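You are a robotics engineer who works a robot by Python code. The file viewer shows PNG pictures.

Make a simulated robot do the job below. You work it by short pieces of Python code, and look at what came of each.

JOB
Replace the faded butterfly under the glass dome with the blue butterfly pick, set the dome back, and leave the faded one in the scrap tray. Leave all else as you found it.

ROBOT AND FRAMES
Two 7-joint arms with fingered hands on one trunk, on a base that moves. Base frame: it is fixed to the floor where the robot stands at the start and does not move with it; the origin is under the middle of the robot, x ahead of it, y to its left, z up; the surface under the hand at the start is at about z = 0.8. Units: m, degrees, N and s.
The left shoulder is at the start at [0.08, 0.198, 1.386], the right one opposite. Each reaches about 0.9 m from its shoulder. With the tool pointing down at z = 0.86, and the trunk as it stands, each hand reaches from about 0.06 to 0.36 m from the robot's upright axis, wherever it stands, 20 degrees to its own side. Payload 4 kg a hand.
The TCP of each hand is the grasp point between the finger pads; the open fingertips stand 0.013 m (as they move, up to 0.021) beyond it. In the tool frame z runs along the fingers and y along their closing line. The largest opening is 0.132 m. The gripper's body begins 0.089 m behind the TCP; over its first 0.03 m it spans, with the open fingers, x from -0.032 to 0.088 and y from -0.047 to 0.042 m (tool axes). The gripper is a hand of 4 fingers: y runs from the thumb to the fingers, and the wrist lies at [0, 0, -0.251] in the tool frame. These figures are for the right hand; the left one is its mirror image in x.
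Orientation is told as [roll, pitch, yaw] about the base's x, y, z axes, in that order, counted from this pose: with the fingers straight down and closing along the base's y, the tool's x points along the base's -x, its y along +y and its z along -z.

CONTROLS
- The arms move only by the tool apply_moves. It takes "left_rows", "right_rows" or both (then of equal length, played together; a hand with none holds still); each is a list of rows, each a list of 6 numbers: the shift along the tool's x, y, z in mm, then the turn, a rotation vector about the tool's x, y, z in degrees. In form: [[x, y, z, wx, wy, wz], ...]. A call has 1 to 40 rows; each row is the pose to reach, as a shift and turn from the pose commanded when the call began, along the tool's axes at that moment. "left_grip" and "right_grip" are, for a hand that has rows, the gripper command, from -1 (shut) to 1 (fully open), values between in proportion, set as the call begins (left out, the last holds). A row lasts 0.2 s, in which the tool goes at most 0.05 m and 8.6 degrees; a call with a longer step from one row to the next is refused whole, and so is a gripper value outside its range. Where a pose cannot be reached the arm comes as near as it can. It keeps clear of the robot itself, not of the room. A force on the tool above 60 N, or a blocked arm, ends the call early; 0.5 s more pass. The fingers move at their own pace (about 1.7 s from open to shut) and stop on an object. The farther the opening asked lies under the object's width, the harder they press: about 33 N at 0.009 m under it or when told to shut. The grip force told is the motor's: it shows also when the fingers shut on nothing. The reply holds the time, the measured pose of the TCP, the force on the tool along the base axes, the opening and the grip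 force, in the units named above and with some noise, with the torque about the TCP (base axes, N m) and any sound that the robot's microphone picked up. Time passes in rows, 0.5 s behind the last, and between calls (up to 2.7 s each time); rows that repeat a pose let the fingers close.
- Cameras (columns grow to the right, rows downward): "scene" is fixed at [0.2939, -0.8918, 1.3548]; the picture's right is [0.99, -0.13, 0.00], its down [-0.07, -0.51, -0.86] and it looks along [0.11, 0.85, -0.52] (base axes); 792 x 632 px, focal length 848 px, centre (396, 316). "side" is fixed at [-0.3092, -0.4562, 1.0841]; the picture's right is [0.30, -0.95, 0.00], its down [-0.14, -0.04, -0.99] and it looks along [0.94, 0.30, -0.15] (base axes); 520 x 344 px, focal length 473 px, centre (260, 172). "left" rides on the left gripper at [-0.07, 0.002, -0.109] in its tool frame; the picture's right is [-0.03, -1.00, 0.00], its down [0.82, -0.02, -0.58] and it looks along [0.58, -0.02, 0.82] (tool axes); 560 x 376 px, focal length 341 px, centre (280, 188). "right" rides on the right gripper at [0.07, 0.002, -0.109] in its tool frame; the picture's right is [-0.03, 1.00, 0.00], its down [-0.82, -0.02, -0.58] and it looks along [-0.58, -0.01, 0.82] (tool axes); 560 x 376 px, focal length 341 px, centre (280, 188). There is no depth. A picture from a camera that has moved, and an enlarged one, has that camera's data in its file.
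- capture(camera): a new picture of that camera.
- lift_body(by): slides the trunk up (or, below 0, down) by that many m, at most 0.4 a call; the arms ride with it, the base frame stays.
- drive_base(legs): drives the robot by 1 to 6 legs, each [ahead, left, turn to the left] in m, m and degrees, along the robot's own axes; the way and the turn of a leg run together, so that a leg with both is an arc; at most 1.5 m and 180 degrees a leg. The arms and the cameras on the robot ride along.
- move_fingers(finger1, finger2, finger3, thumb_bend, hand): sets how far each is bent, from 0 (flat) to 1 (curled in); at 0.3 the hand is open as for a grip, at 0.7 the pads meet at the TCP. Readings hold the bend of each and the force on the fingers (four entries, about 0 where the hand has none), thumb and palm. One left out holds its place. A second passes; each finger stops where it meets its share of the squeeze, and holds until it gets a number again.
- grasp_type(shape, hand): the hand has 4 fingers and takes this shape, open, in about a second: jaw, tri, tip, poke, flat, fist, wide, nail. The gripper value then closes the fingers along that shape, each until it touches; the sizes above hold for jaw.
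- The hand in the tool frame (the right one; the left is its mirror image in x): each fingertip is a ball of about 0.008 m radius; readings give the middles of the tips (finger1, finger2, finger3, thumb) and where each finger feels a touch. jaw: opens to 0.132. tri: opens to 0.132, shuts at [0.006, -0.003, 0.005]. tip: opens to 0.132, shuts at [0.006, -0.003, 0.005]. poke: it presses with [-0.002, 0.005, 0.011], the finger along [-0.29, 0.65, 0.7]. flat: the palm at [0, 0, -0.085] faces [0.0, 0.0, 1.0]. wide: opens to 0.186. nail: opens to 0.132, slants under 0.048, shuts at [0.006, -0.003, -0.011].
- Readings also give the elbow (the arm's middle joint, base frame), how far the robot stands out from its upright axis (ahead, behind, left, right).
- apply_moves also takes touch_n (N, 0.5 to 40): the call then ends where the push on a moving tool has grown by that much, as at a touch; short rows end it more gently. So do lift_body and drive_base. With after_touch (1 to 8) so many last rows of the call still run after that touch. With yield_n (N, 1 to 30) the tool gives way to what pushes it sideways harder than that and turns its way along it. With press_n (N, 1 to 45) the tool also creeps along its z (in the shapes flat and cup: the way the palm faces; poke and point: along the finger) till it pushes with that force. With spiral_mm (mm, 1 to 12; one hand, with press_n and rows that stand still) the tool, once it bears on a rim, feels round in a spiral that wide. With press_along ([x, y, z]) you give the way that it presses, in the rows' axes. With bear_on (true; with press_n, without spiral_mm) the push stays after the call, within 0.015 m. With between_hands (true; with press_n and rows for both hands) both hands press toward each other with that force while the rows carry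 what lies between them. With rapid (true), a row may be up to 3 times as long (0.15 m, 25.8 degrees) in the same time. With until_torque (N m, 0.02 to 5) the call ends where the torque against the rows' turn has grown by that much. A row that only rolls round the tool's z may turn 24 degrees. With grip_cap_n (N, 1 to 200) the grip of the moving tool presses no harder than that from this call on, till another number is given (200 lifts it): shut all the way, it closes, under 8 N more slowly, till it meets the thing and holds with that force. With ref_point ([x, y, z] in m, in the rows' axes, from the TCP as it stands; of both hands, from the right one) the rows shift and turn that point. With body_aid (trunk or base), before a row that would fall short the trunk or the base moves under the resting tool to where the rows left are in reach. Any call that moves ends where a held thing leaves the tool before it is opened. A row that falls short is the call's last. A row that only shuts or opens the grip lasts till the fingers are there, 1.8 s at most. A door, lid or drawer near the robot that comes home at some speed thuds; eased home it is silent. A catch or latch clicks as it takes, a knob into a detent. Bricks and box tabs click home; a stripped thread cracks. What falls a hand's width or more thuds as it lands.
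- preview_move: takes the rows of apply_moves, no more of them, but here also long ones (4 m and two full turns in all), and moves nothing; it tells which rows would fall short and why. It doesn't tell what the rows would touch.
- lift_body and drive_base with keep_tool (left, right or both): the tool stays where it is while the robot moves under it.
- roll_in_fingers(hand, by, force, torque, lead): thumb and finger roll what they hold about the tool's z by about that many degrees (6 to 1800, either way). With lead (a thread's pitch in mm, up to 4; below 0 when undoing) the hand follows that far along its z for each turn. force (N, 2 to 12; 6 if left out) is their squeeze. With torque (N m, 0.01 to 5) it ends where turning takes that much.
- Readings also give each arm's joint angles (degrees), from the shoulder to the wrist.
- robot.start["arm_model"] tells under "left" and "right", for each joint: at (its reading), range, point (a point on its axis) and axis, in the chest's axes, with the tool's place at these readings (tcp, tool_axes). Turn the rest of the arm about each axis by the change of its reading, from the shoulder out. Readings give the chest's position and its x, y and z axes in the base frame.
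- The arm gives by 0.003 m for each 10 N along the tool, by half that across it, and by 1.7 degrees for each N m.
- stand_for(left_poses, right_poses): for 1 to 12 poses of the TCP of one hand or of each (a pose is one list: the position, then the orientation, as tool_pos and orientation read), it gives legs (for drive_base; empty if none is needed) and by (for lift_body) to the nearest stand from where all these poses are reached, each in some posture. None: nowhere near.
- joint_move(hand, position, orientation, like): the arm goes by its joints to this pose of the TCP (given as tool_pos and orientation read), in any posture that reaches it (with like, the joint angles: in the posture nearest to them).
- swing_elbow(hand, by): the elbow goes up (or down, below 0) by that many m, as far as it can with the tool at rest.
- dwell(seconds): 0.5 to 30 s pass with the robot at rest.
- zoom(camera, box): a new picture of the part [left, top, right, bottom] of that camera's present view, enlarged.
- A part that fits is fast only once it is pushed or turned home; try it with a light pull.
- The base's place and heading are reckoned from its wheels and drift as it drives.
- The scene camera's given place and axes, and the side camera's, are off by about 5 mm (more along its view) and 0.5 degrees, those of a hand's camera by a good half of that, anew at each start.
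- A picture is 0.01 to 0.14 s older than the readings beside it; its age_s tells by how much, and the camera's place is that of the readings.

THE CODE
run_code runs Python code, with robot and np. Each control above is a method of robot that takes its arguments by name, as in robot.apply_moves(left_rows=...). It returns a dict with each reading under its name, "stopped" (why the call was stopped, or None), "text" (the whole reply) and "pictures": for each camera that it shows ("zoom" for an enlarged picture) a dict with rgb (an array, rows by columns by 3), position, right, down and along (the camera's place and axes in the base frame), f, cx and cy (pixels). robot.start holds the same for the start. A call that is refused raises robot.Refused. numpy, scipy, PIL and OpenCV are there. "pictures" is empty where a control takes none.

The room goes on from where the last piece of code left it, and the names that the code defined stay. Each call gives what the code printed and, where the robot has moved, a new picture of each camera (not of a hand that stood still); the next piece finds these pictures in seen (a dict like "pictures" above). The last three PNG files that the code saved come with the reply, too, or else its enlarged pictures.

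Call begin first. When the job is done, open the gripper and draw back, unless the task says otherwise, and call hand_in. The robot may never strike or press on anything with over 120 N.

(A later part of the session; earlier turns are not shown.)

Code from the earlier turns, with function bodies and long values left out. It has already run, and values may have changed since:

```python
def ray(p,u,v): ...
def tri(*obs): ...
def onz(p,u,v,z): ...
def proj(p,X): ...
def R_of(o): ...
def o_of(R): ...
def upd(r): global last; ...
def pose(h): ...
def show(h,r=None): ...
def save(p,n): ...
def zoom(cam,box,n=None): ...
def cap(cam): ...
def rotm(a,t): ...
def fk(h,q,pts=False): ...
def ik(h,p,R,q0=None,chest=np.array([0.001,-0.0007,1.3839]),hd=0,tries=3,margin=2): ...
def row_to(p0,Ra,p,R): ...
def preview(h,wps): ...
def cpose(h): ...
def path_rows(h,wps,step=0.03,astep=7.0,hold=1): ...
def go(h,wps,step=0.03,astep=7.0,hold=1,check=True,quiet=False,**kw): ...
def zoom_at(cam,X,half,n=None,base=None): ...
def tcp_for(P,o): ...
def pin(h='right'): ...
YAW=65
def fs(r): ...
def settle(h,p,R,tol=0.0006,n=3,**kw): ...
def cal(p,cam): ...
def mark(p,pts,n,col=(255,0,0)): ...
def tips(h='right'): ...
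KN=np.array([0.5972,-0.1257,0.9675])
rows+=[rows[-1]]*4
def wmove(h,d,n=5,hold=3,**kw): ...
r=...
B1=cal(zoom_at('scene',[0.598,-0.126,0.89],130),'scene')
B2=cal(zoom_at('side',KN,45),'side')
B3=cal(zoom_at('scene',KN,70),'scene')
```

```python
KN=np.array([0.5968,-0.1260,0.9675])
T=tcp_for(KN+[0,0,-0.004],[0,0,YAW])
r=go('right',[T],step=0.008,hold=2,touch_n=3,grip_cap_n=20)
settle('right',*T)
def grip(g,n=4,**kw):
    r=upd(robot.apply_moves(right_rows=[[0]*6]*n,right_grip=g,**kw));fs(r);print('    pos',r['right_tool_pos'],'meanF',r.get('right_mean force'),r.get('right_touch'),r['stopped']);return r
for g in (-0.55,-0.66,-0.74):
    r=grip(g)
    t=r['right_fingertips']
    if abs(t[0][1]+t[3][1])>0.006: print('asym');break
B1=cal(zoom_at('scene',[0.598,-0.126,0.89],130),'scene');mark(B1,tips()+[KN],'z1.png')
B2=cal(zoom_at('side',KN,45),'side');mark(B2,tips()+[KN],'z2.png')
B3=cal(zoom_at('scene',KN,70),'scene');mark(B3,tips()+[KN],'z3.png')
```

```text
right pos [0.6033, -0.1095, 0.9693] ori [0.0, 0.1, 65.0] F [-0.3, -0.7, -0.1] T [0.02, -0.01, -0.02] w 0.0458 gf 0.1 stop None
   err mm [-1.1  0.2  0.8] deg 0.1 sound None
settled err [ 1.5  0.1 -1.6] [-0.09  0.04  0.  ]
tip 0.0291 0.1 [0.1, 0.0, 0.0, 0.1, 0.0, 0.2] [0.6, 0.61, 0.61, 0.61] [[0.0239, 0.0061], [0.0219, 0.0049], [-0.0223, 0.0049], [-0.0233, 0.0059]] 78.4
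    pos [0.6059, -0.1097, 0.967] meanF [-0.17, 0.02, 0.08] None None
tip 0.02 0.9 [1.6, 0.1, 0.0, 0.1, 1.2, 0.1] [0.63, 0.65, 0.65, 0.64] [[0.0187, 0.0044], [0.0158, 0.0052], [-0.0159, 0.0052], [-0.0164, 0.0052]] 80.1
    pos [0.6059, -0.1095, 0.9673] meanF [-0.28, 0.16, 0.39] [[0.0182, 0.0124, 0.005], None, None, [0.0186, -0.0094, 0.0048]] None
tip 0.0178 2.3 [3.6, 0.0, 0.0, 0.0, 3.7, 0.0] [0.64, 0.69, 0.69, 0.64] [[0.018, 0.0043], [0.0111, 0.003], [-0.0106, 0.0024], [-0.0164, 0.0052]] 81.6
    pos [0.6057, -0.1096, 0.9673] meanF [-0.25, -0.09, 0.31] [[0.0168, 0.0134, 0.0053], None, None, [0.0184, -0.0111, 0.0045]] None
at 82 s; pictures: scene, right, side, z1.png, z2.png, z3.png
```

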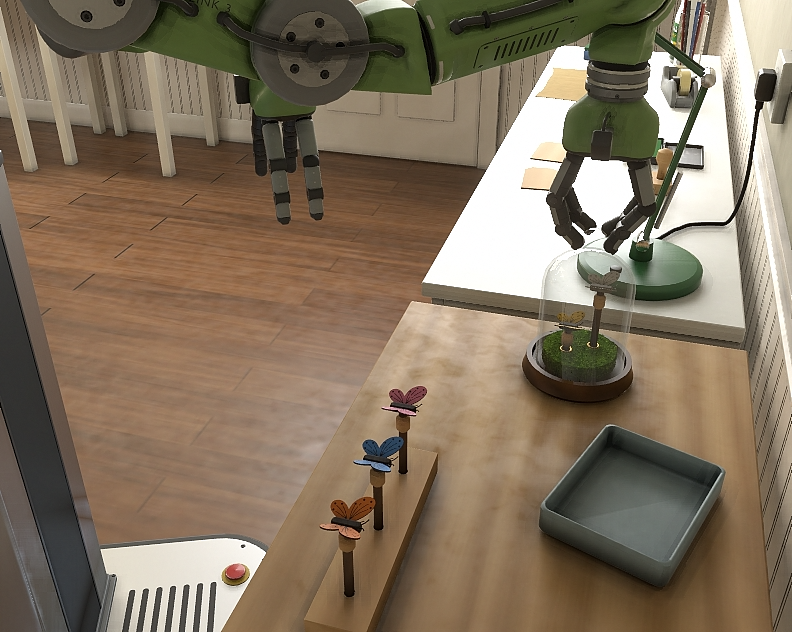

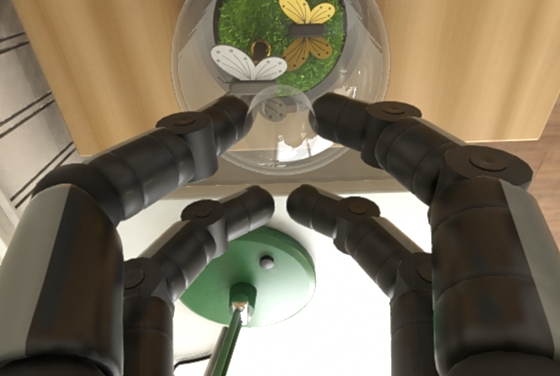

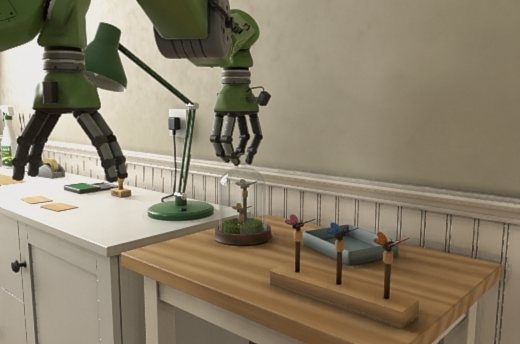

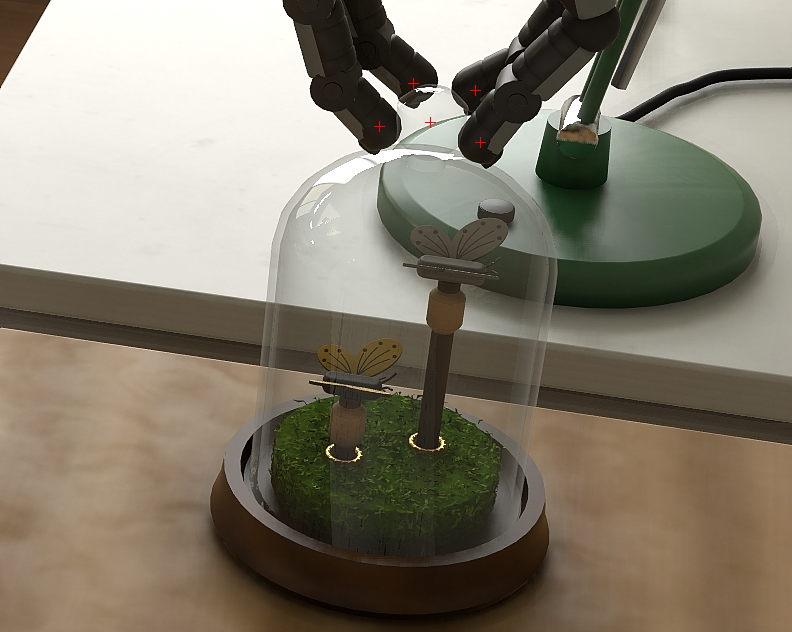

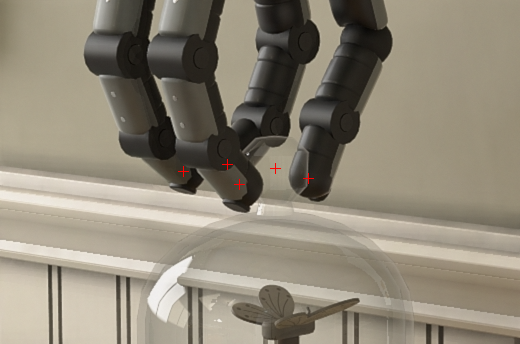

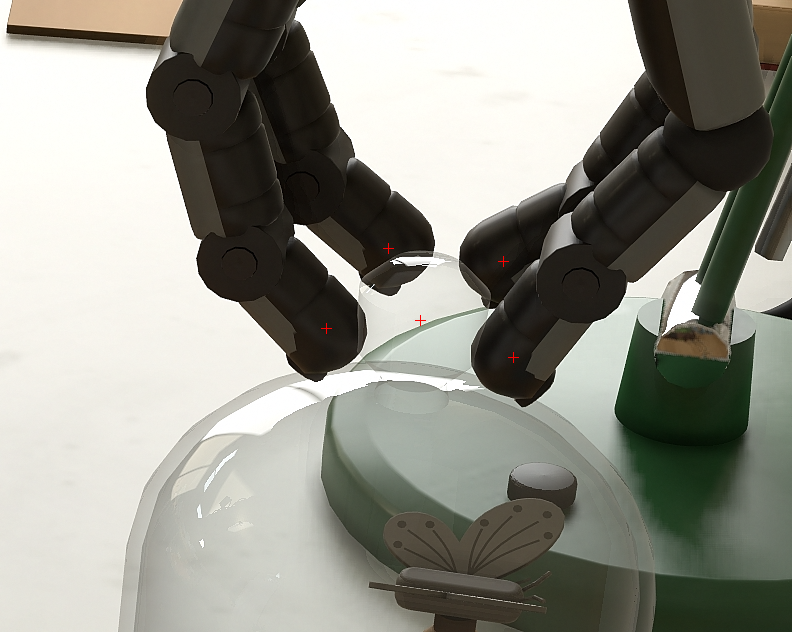

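```python
for g in (-0.82,-1):
    r=grip(g)
DOME_T=pose('right')
t=r['right_fingertips']
if abs(t[0][1]+t[3][1])<0.006:
    r=wmove('right',[0,0,0.012],n=6,hold=4);fs(r)
B1=cal(zoom_at('scene',[0.598,-0.126,0.90],130),'scene');mark(B1,tips()+[KN],'z1.png')
B2=cal(zoom_at('side',[0.598,-0.126,0.90],85),'side');mark(B2,tips()+[KN],'z2.png')
```

```text
tip 0.0159 16.1 [16.1, 0.0, 0.1, 0.0, 16.2, 0.0] [0.64, 0.72, 0.72, 0.65] [[0.018, 0.0043], [0.0045, 0.0007], [-0.0054, 0.0019], [-0.0151, 0.0039]] 83.1
    pos [0.6059, -0.1097, 0.9669] meanF [-0.13, -0.21, 0.12] [[0.0174, 0.013, 0.0056], None, None, [0.0169, -0.0104, 0.0042]] None
tip 0.0154 19.8 [18.2, 0.1, 0.0, 0.0, 18.9, 0.0] [0.64, 0.72, 0.72, 0.65] [[0.018, 0.0043], [0.0045, 0.0007], [-0.0054, 0.0019], [-0.0151, 0.0039]] 84.1
    pos [0.6059, -0.1098, 0.9669] meanF [-0.21, -0.5, 0.0] [[0.0168, 0.0131, 0.0047], None, None, [0.0179, -0.0099, 0.0041]] None
right pos [0.6061, -0.1084, 0.979] ori [0.0, 0.1, 65.0] F [-0.7, -1.8, -2.2] T [0.05, -0.04, 0.01] w 0.0154 gf 20.1 stop None
   mean [-0.16, -0.11, -2.27]
tip 0.0154 20.1 [18.1, 0.0, 0.0, 0.1, 18.4, 0.0] [0.64, 0.72, 0.72, 0.65] [[0.018, 0.0043], [0.0045, 0.0007], [-0.0054, 0.0019], [-0.0151, 0.0039]] 86.2
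at 86 s; pictures: scene, right, side, z1.png, z2.png
```

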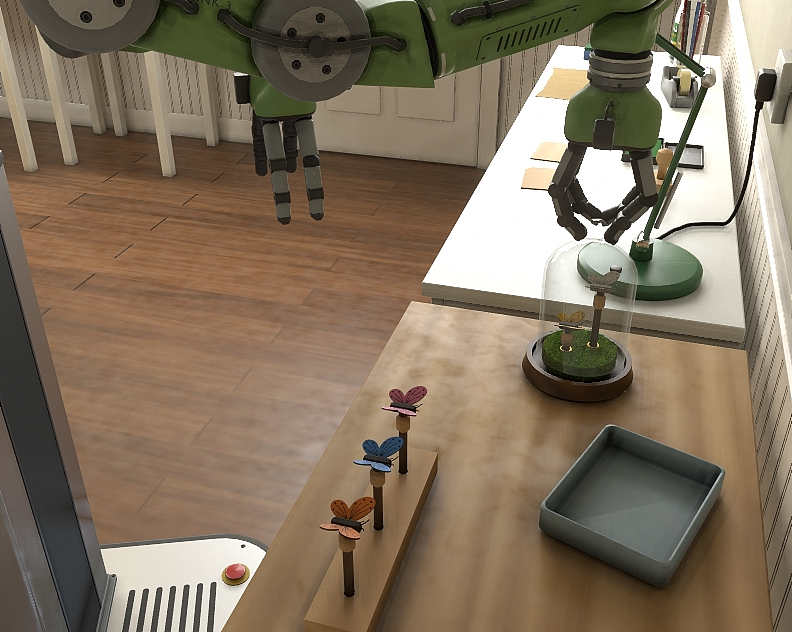

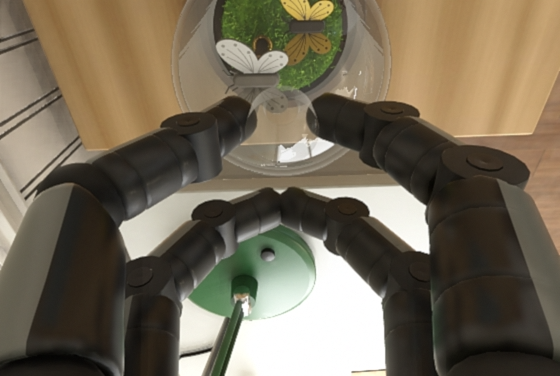

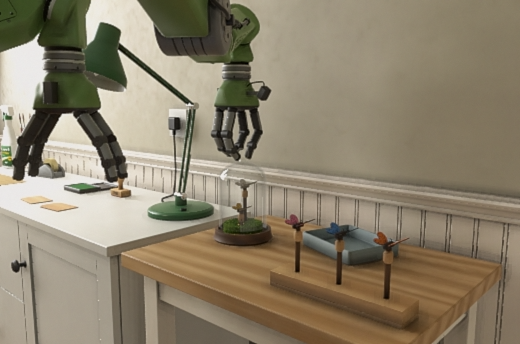

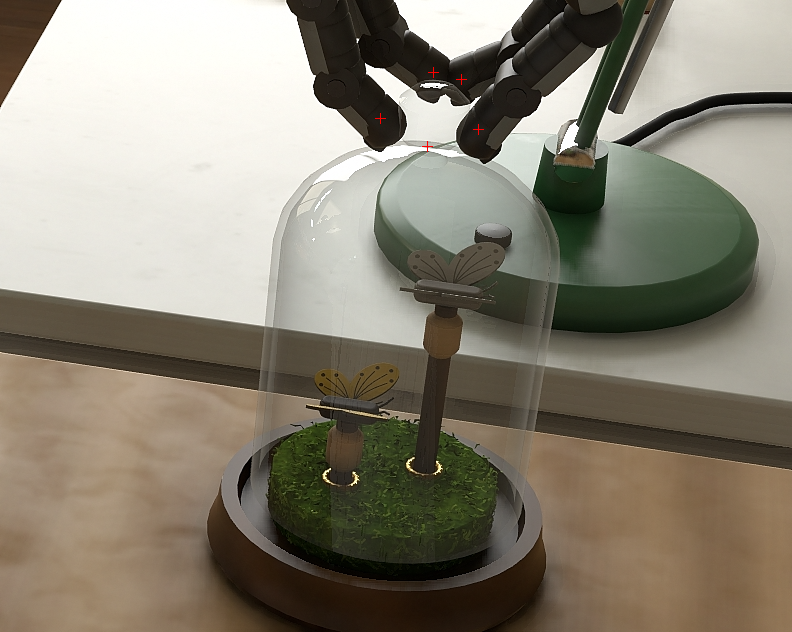

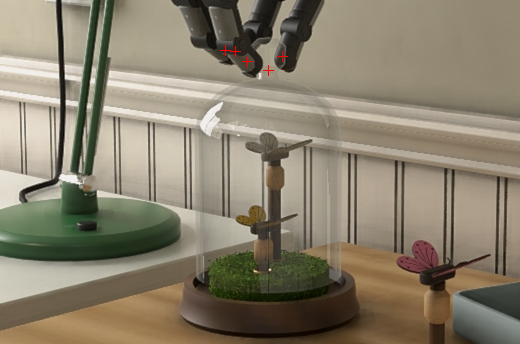

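```python
p,R=DOME_T
r=go('right',[(p+[0,0,0.07],R)],step=0.006,hold=3,touch_n=2.5);fs(r)
zoom_at('scene',[0.598,-0.126,0.93],130,'z1.png')
if r['stopped'] is None:
    r=go('right',[(p+[0,0,0.135],R)],step=0.006,hold=3,touch_n=2.5);fs(r);print(r.get('right_mean force'))
zoom_at('scene',[0.598,-0.126,0.96],150,'z2.png')
zoom_at('side',[0.598,-0.126,0.96],110,'z3.png');
```

```text
right pos [0.6052, -0.1111, 1.0394] ori [0.0, 0.0, 65.0] F [-0.7, -0.1, -1.8] T [0.04, -0.03, 0.0] w 0.0154 gf 19.8 stop None
   err mm [-0.7 -1.3  2.5] deg 0.14 sound None
tip 0.0154 19.8 [18.0, 0.0, 0.0, 0.0, 18.3, 0.0] [0.64, 0.72, 0.72, 0.65] [[0.018, 0.0043], [0.0045, 0.0007], [-0.0054, 0.0019], [-0.0151, 0.0039]] 89.6
right pos [0.6075, -0.1101, 1.1006] ori [0.0, -0.1, 65.6] F [0.3, -0.4, -1.9] T [0.04, -0.01, 0.01] w 0.0154 gf 19.8 stop None
   err mm [ 1.6 -0.3 -1.3] deg 0.54 sound None
tip 0.0154 19.8 [18.0, 0.1, 0.0, 0.1, 18.2, 0.1] [0.64, 0.72, 0.72, 0.65] [[0.018, 0.0043], [0.0045, 0.0007], [-0.0054, 0.0019], [-0.0151, 0.0039]] 93.2
[-0.24, 0.05, -2.47]
at 93 s; pictures: scene, right, side, z1.png, z2.png, z3.png
```

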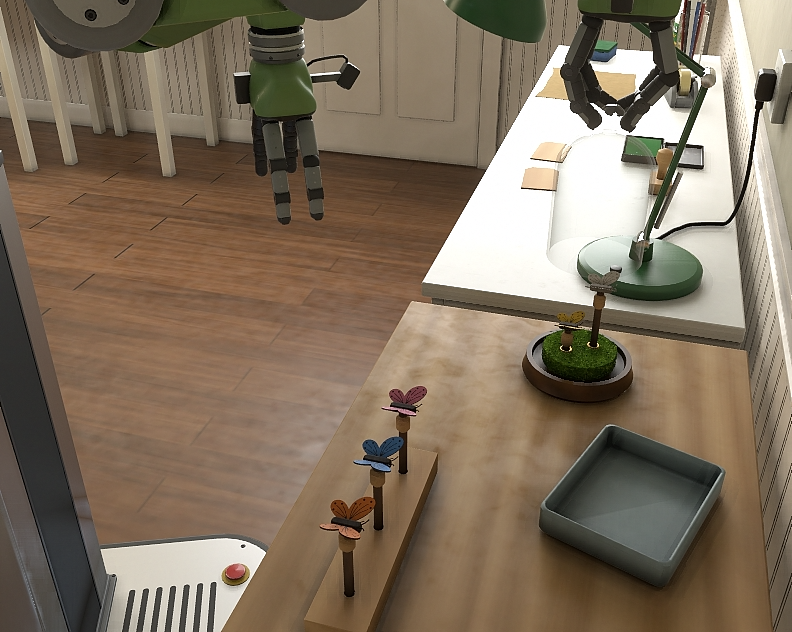

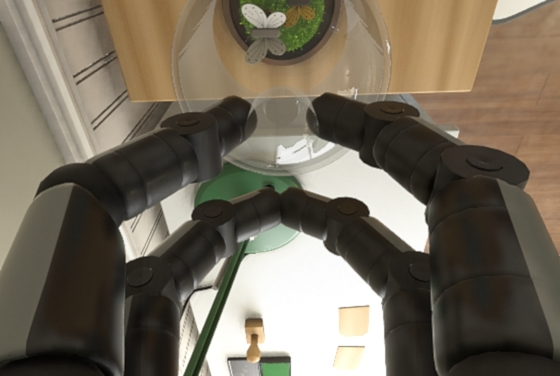

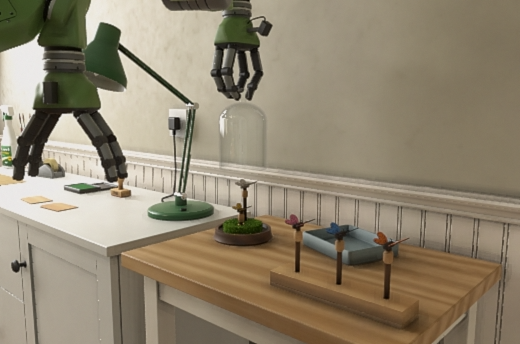

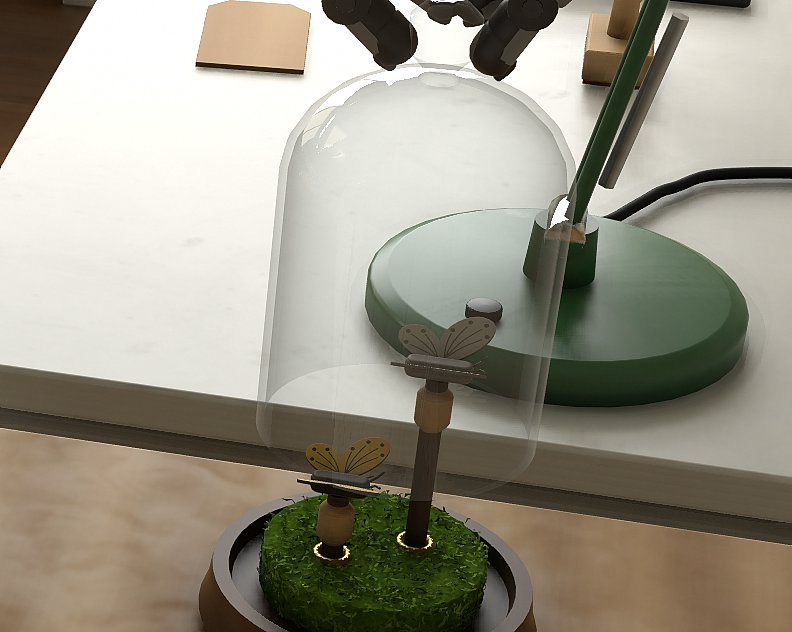

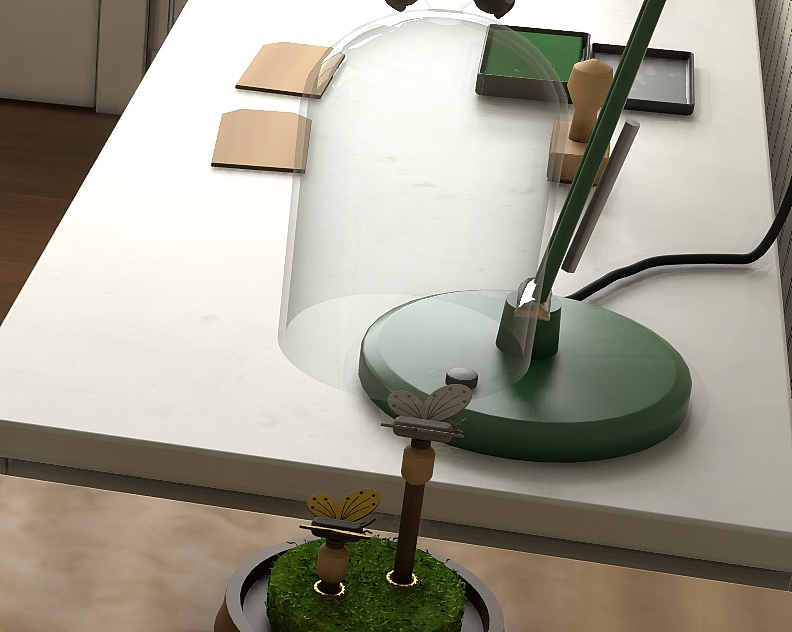

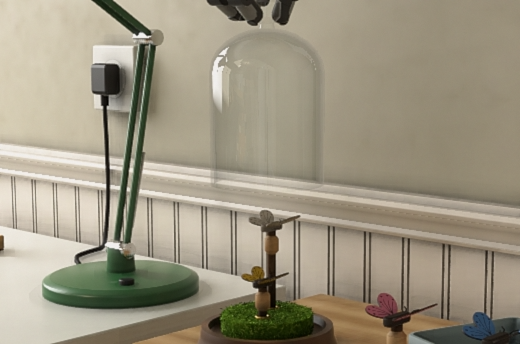

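```python
p,R=DOME_T
PARK=np.array([0.483,-0.048])
r=go('right',[([0.53,-0.075,1.098],R),([PARK[0],PARK[1],1.065],R),([PARK[0],PARK[1],0.975],R)],step=0.008,hold=3,touch_n=3);fs(r);print(r.get('right_mean force'))
zoom_at('scene',[0.475,-0.064,0.88],150,'z2.png')
zoom_at('side',[0.475,-0.064,0.88],110,'z3.png');
```

```text
right pos [0.4829, -0.0479, 0.9742] ori [-0.1, -0.2, 64.9] F [0.7, 0.5, -2.6] T [0.02, -0.05, 0.0] w 0.0154 gf 20.2 stop None
   err mm [-0.1  0.1 -0.8] deg 0.37 sound None
tip 0.0154 20.2 [17.9, 0.0, 0.0, 0.0, 17.7, 0.0] [0.64, 0.72, 0.72, 0.65] [[0.018, 0.0043], [0.0045, 0.0007], [-0.0054, 0.0019], [-0.0149, 0.005]] 103.5
[0.15, 0.13, -2.64]
at 104 s; pictures: scene, right, side, z2.png, z3.png
```

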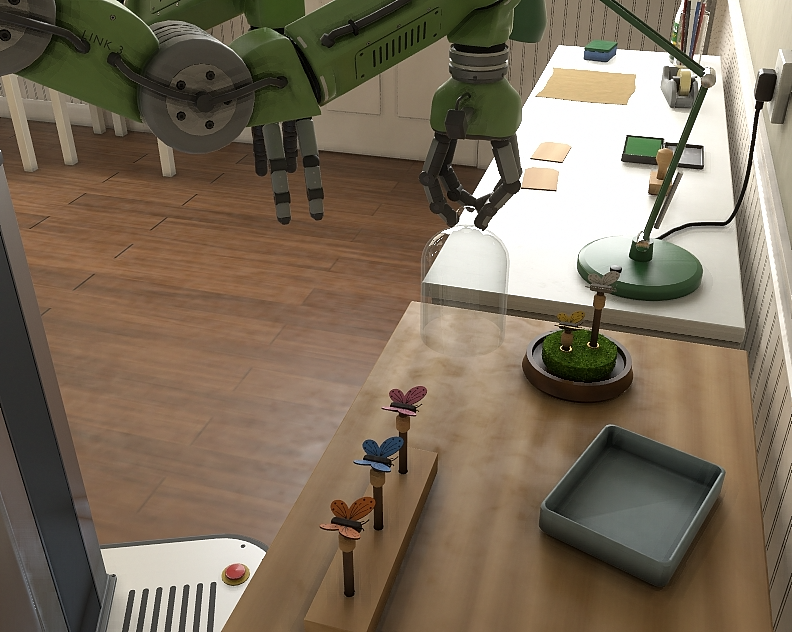

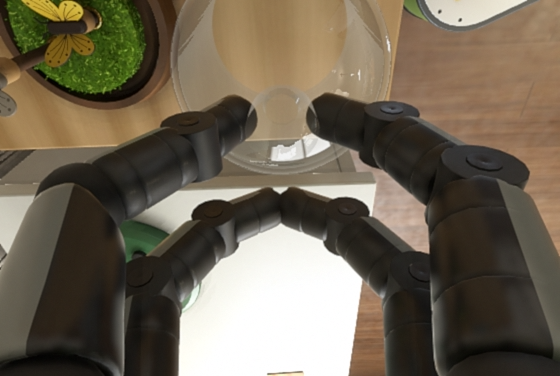

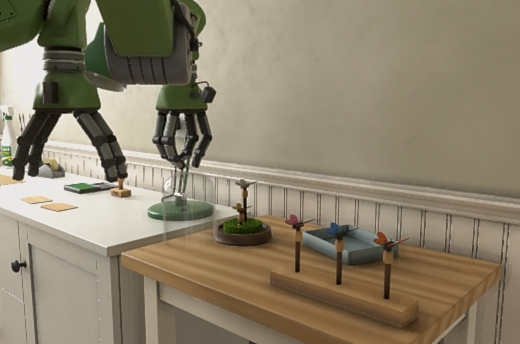

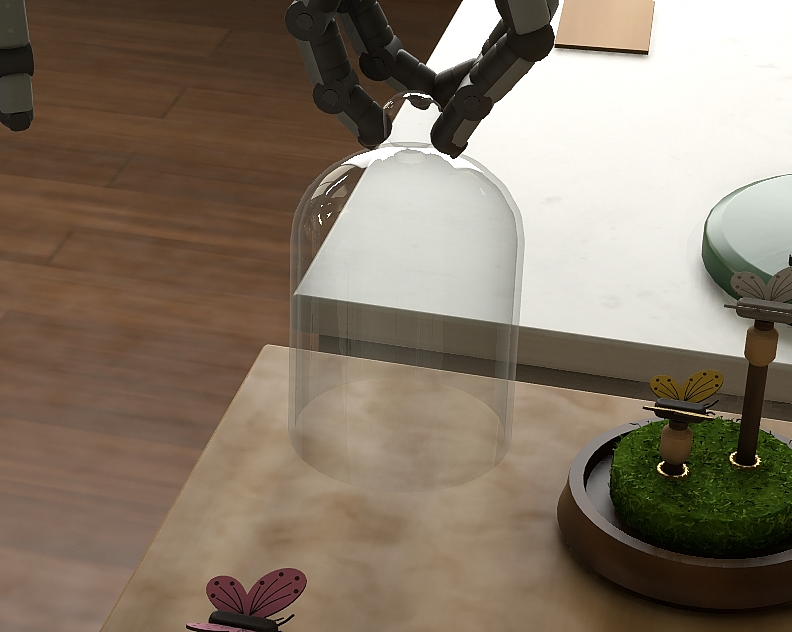

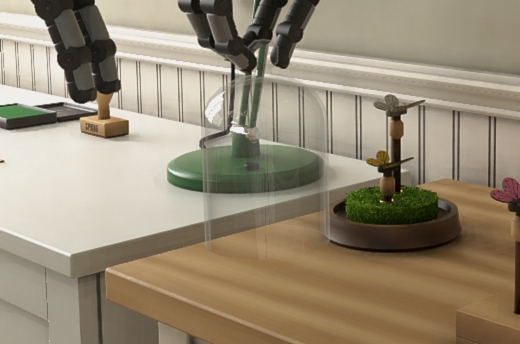

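```python
r=wmove('right',[0,0,-0.024],n=24,hold=1,touch_n=1.8);print(r['stopped'])
r=upd(robot.dwell(seconds=0.6));show('right');print(r['right_mean force'])
for i in range(6):
    if r['right_mean force'][2]>-0.5:break
    r=wmove('right',[0,0,-0.0012],n=2,hold=4)
fs(r)
zoom_at('scene',[0.475,-0.064,0.88],150,'z2.png')
zoom_at('side',[0.475,-0.064,0.88],110,'z3.png');
```

```text
right pos [0.4838, -0.0467, 0.9518] ori [-0.1, -0.1, 65.0] F [-0.5, -1.1, -1.3] T [0.0, 0.0, 0.03] w 0.0154 gf 19.7 stop stopped in row 24 (right hand): the force on the tool changed by as much as was asked; the commanded pose now lies on the row's line, as far along as the tool got
   mean None
stopped in row 24 (right hand): the force on the tool changed by as much as was asked; the commanded pose now lies on the row's line, as far along as the tool got
right pos [0.4821, -0.0476, 0.9521] ori [0.0, -0.2, 65.0] F [-0.1, -0.3, -1.3] T [0.02, -0.02, 0.0] w 0.0154 gf 19.8 stop None
[0.02, -0.29, -1.19]
right pos [0.4822, -0.0475, 0.9518] ori [-0.1, -0.1, 65.0] F [-0.3, -1.5, 0.1] T [-0.03, 0.03, 0.0] w 0.0155 gf 20.1 stop None
   mean [-0.32, -0.81, 0.88]
tip 0.0155 20.1 [18.3, 0.0, 0.0, 0.0, 18.6, 0.1] [0.65, 0.72, 0.72, 0.65] [[0.0172, 0.0052], [0.0045, 0.0007], [-0.0054, 0.0019], [-0.0149, 0.005]] 110.7
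at 111 s; pictures: scene, right, side, z2.png, z3.png
```

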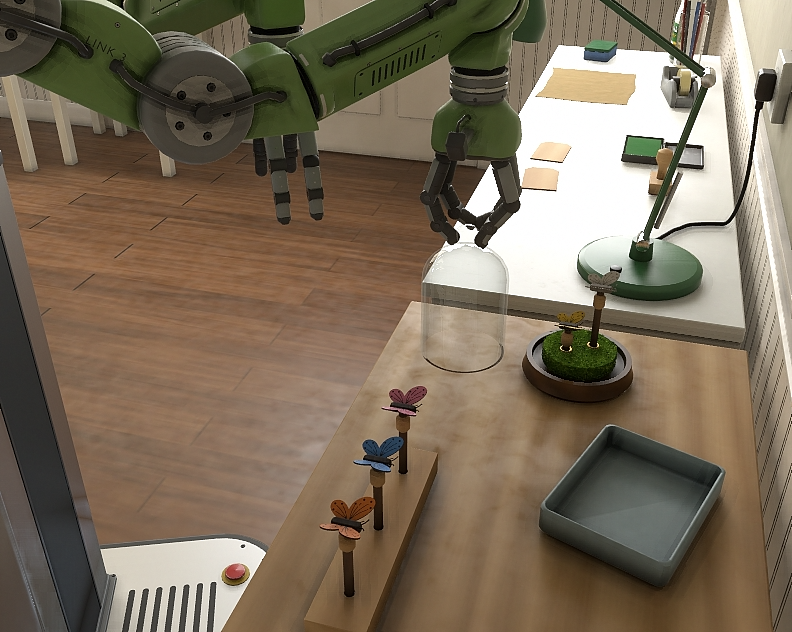

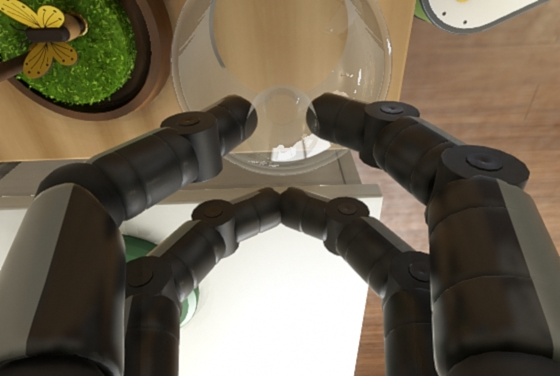

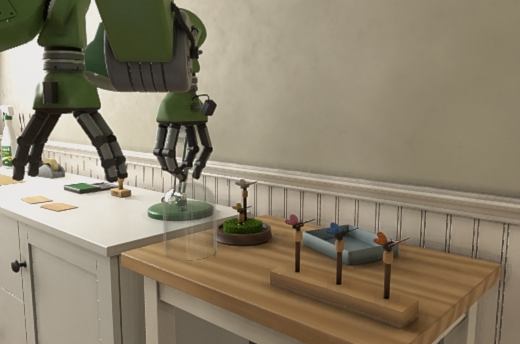

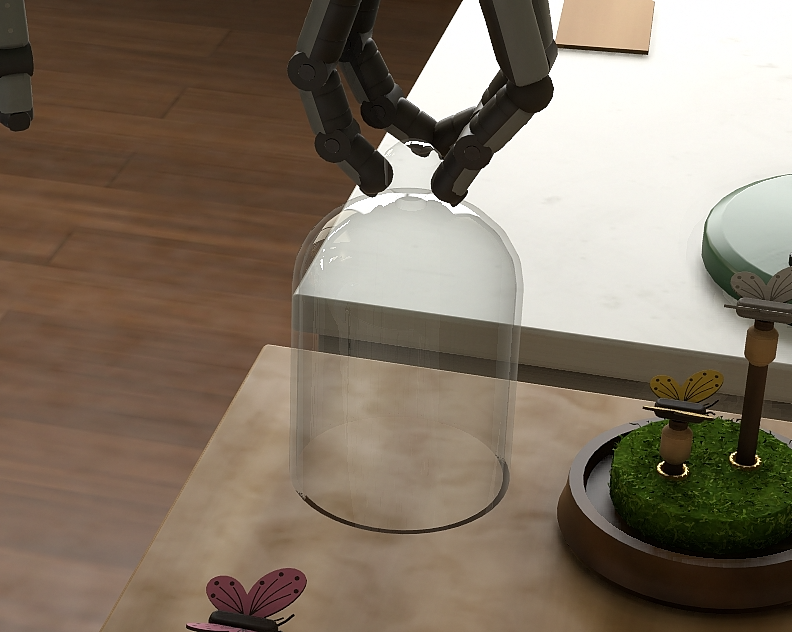

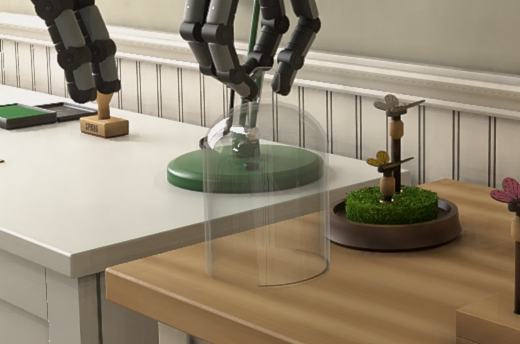

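```python
PARK_T=pose('right');print(PARK_T)
r=grip(-0.3,n=5)
r=wmove('right',[0,0,0.06],n=8,hold=1,touch_n=3)
r=go('right',[([0.58,-0.17,1.01],R_of([0,0,YAW])),([0.592,-0.173,0.97],R_of([0,0,YAW]))],step=0.02,hold=3,right_grip=0.2)
FB=np.array([0.6142,-0.1250,0.9075])
C1=zoom_at('right',FB-[0,0,0.03],90,'z1.png')
C2=cal(zoom_at('scene',FB-[0,0,0.035],66,'z2.png'),'scene')
C3=cal(zoom_at('side',FB-[0,0,0.035],44,'z3.png'),'side')
for C in (C1,C2,C3):print(proj(C,FB))
```

```text
(array([ 0.4822, -0.0475,  0.9518]), array([[-0.4226, -0.9063,  0.0023],
       [-0.9063,  0.4226,  0.0008],
       [-0.0017, -0.0017, -1.    ]]))
tip 0.0457 0.0 [0.0, 0.1, 0.0, 0.1, 0.1, 0.0] [0.56, 0.56, 0.56, 0.56] [[0.0306, 0.0054], [0.031, 0.0043], [-0.0317, 0.0038], [-0.0308, 0.0046]] 112.9
    pos [0.4831, -0.0465, 0.9506] meanF [-0.05, -0.22, 0.45] None None
right pos [0.4816, -0.0473, 1.0105] ori [-0.1, -0.1, 65.0] F [0.4, 0.6, -0.2] T [0.0, 0.0, 0.01] w 0.0457 gf 0.1 stop None
   mean None
right pos [0.5928, -0.1736, 0.9697] ori [-0.1, -0.1, 64.9] F [0.1, -0.2, -0.1] T [-0.01, 0.03, 0.04] w 0.0779 gf 0.2 stop None
   err mm [ 0.8 -0.6 -0.3] deg 0.17 sound None
[282.8735 269.7504]
[443.8649 155.0185]
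[273.0026  72.348 ]
at 119 s; pictures: scene, right, side, z1.png, z2.png, z3.png
```

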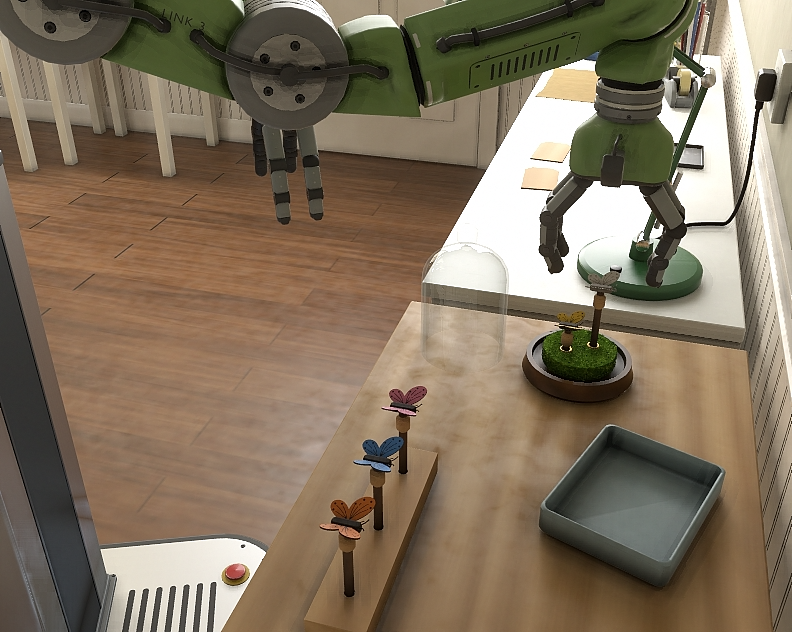

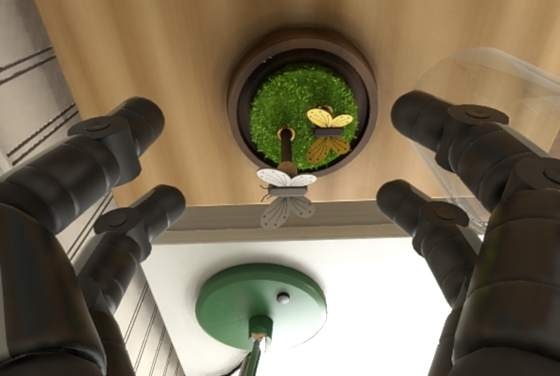

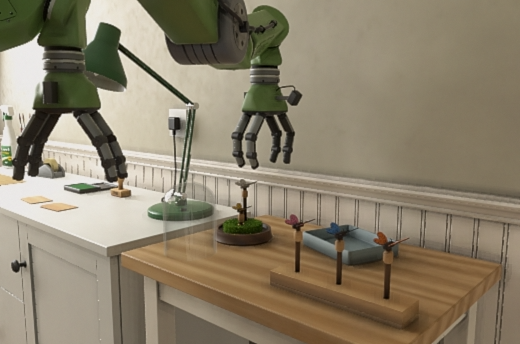

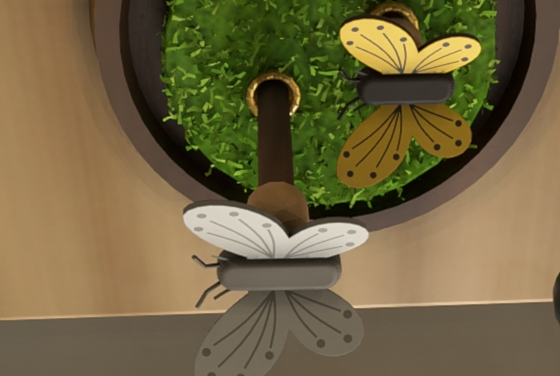

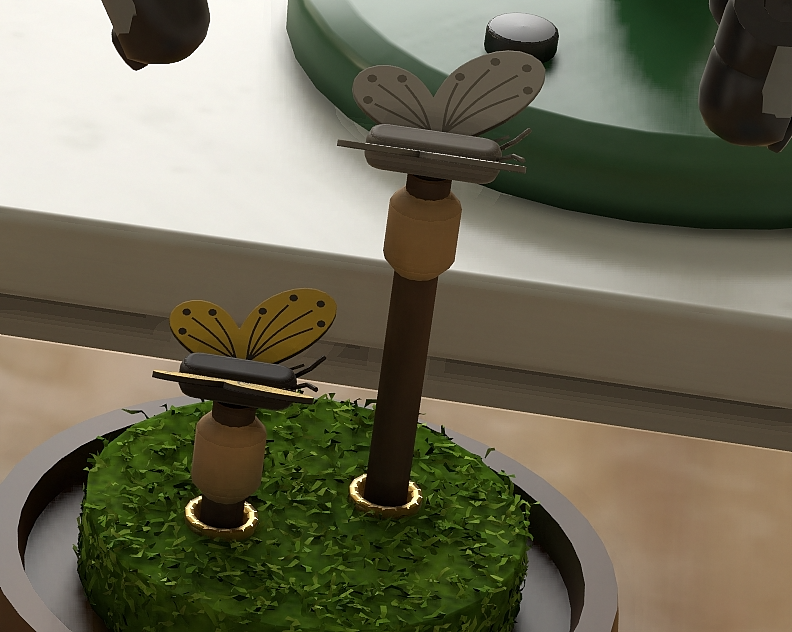

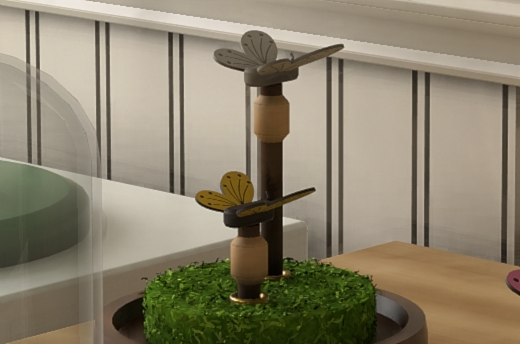

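```python
e_b=np.array([np.cos(np.radians(-25)),np.sin(np.radians(-25)),0]);e_l=np.array([-e_b[1],e_b[0],0])
body=tri((C2,433,153),(C3,272,74));bead=tri((C2,423,233),(C3,272,118));sock=tri((C2,387,497),(C3,271,275))
print(body,bead,sock,sep='\n')
print(tri((C2,433,153),(C3,272,74),(C1,279,274)),tri((C2,423,233),(C3,272,118),(C1,279,207)),tri((C2,387,497),(C3,271,275),(C1,273,96)),sep='\n')
def rel(X): d=X-bead[0];return np.round(np.array([d@e_b,d@e_l,d[2]])*1000,1)
print('near fore tip',rel(tri((C2,524,168),(C3,344,45))[0]))
print('far fore',rel(tri((C2,524,52),(C3,252,31))[0]))
print('far hind',rel(tri((C2,365,68),(C3,215,52))[0]))
for n,(u,v) in dict(t1=(183,210),t2=(200,203),t3=(365,226)).items():
    for z in (0.917,0.921):print(n,z,rel(onz(C1,u,v,z)-(onz(C1,279,274,body[0][2])-body[0])))
d=(bead[0]-C2['position'])@C2['along'];print('mm/px',d/C2['f']*1000,'bead w',75*d/C2['f'],'stem',43*d/C2['f'],'body',134*d/C2['f'],'ring in',58*d/C2['f'])
print('yellow body',rel(tri((C2,238,378),(C3,249,214))[0]),'yellow far fore',rel(tri((C2,320,290),(C3,232,172))[0]))
```

```text
(array([ 0.6121, -0.1251,  0.9077]), array([0.0004, 0.0004]))
(array([ 0.6122, -0.1252,  0.8914]), array([0.0001, 0.0001]))
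(array([ 0.6128, -0.1243,  0.8337]), array([0., 0.]))
(array([ 0.614 , -0.1242,  0.9072]), array([0.0015, 0.0005, 0.0013]))
(array([ 0.6122, -0.1267,  0.8913]), array([0.001 , 0.0014, 0.0023]))
(array([ 0.6136, -0.1249,  0.8334]), array([0.001 , 0.0009, 0.0018]))
near fore tip [ 16.4 -19.8  26.8]
far fore [12.4 22.4 27.6]
far hind [-14.8  13.7  24.3]
t1 0.917 [ 17.  -21.5  25.6]
t1 0.921 [ 16.6 -24.1  29.6]
t2 0.917 [ 13.9 -22.9  25.6]
t2 0.921 [ 13.6 -25.4  29.6]
t3 0.917 [-15.9 -17.2  25.6]
t3 0.921 [-15.4 -19.9  29.6]
mm/px 0.18183477653779936 bead w 0.013637608240334952 stem 0.007818895391125371 body 0.024365860056065114 ring in 0.010546417039192362
yellow body [-28.4 -16.3 -27.2] yellow far fore [-17.1   3.3 -17.2]
at 119 s; pictures: none, as the robot has not moved
```

```python
FBEAD=np.array([0.6125,-0.1250,0.8912]);SOCK=np.array([0.6130,-0.1246,0.8336])
r=go('right',[tcp_for(FBEAD+[0,0,0.055],[0,0,YAW])],step=0.012,hold=3,right_grip=-0.25,grip_cap_n=10);fs(r)
T=tcp_for(FBEAD+[0,0,0.001],[0,0,YAW])
r=go('right',[T],step=0.005,hold=3,touch_n=2);fs(r)
print(pin()-FBEAD)
def look(X,hs=66,hd=44,pts=None,hbox=[170,30,390,178]):
    pts=(tips() if pts is None else pts)
    a=cal(zoom_at('scene',X,hs),'scene');mark(a,pts,'z1.png')
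    b=cal(zoom_at('side',X,hd),'side');mark(b,pts,'z2.png')
    c=zoom('right',hbox);save(c,'z3.png');return a,b,c
D=look(FBEAD-[0,0,0.012],pts=tips()+[pin()])
```

```text
right pos [0.6202, -0.1094, 0.9523] ori [0.2, 0.0, 65.1] F [0.8, -0.6, -1.0] T [-0.03, 0.03, -0.01] w 0.0496 gf 0.1 stop None
   err mm [ 0.1 -0.7  1.1] deg 0.22 sound None
tip 0.0496 0.1 [0.0, 0.0, 0.0, 0.1, 0.0, 0.1] [0.55, 0.55, 0.55, 0.55] [[0.0315, 0.0043], [0.0323, 0.0049], [-0.0324, 0.0051], [-0.0331, 0.0053]] 120.7
right pos [0.6194, -0.1079, 0.8979] ori [0.2, 0.0, 65.1] F [-0.6, 0.4, 0.0] T [-0.03, 0.01, 0.0] w 0.0496 gf 0.1 stop None
   err mm [-0.7  0.8  0.7] deg 0.22 sound None
tip 0.0496 0.1 [0.0, 0.0, 0.1, 0.1, 0.0, 0.1] [0.55, 0.55, 0.55, 0.55] [[0.0315, 0.0043], [0.0323, 0.0049], [-0.0324, 0.0051], [-0.0331, 0.0053]] 123.9
[-0.0007  0.0008  0.0017]
at 124 s; pictures: scene, right, side, z1.png, z2.png, z3.png
```

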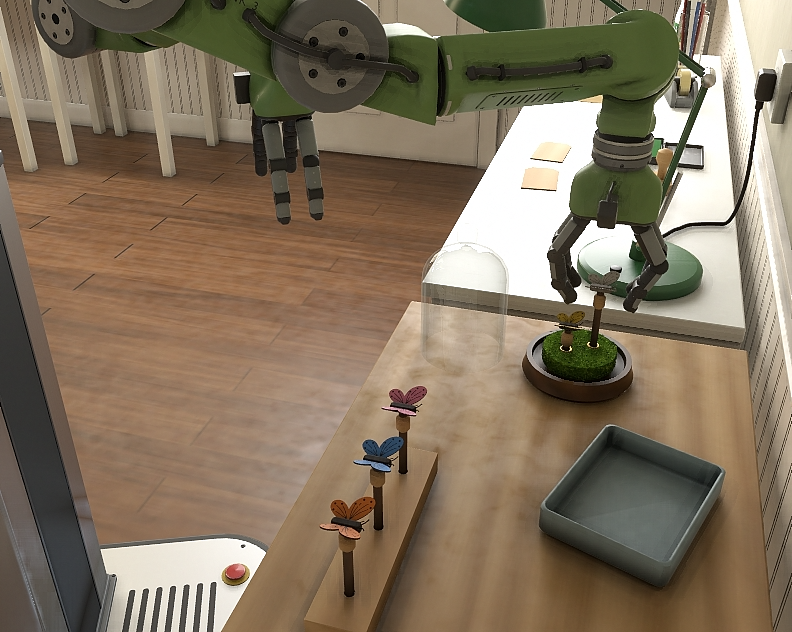

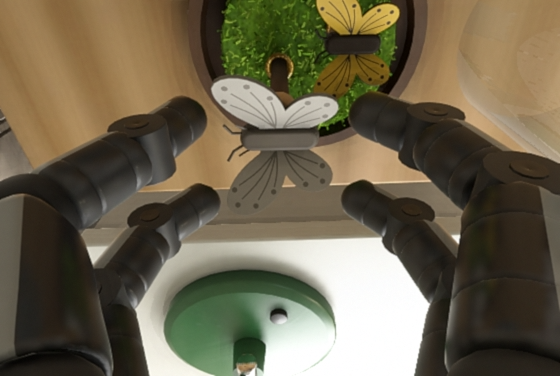

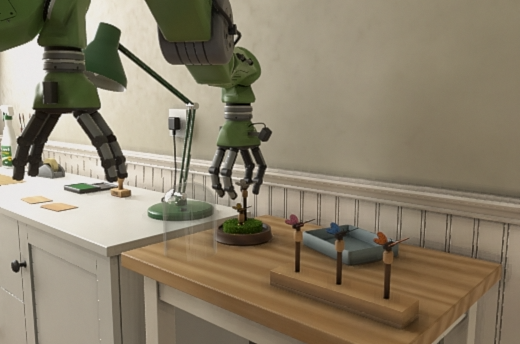

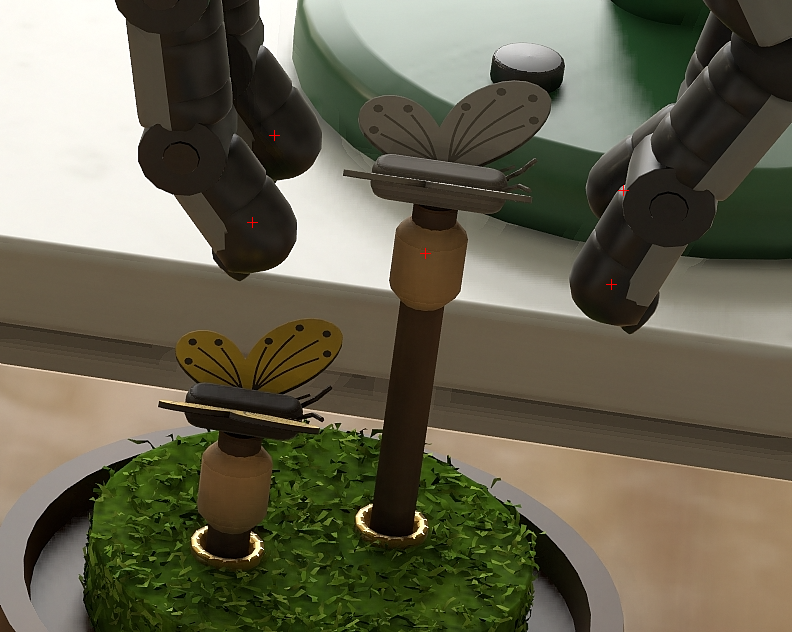

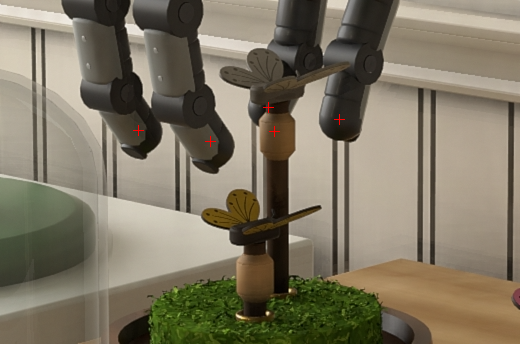

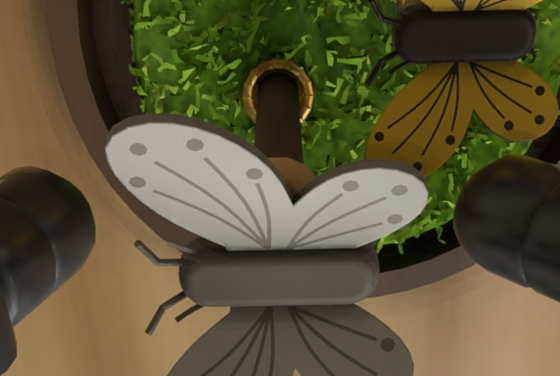

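```python
r=upd(robot.apply_moves(right_rows=[[0.8,0.2,0.8,0,0,0]]*3));print(pin()-FBEAD)
for g in (-0.6,-0.72):
    r=grip(g)
D=look(FBEAD-[0,0,0.012],pts=tips()+[pin()])
```

```text
[-0.0013  0.0003  0.0005]
tip 0.0261 0.1 [0.1, 0.0, 0.0, 0.0, 0.0, 0.1] [0.62, 0.62, 0.62, 0.62] [[0.0213, 0.0055], [0.021, 0.0053], [-0.0205, 0.0046], [-0.0207, 0.005]] 126.2
    pos [0.6189, -0.1083, 0.8966] meanF [-0.11, -0.24, -0.15] None None
tip 0.0183 0.2 [0.0, 0.0, 0.0, 0.1, 0.0, 0.1] [0.65, 0.65, 0.65, 0.65] [[0.0178, 0.0049], [0.0165, 0.005], [-0.0167, 0.0054], [-0.0169, 0.005]] 127.6
    pos [0.6189, -0.1083, 0.8966] meanF [0.06, -0.02, -0.07] None None
at 128 s; pictures: scene, right, side, z1.png, z2.png, z3.png
```

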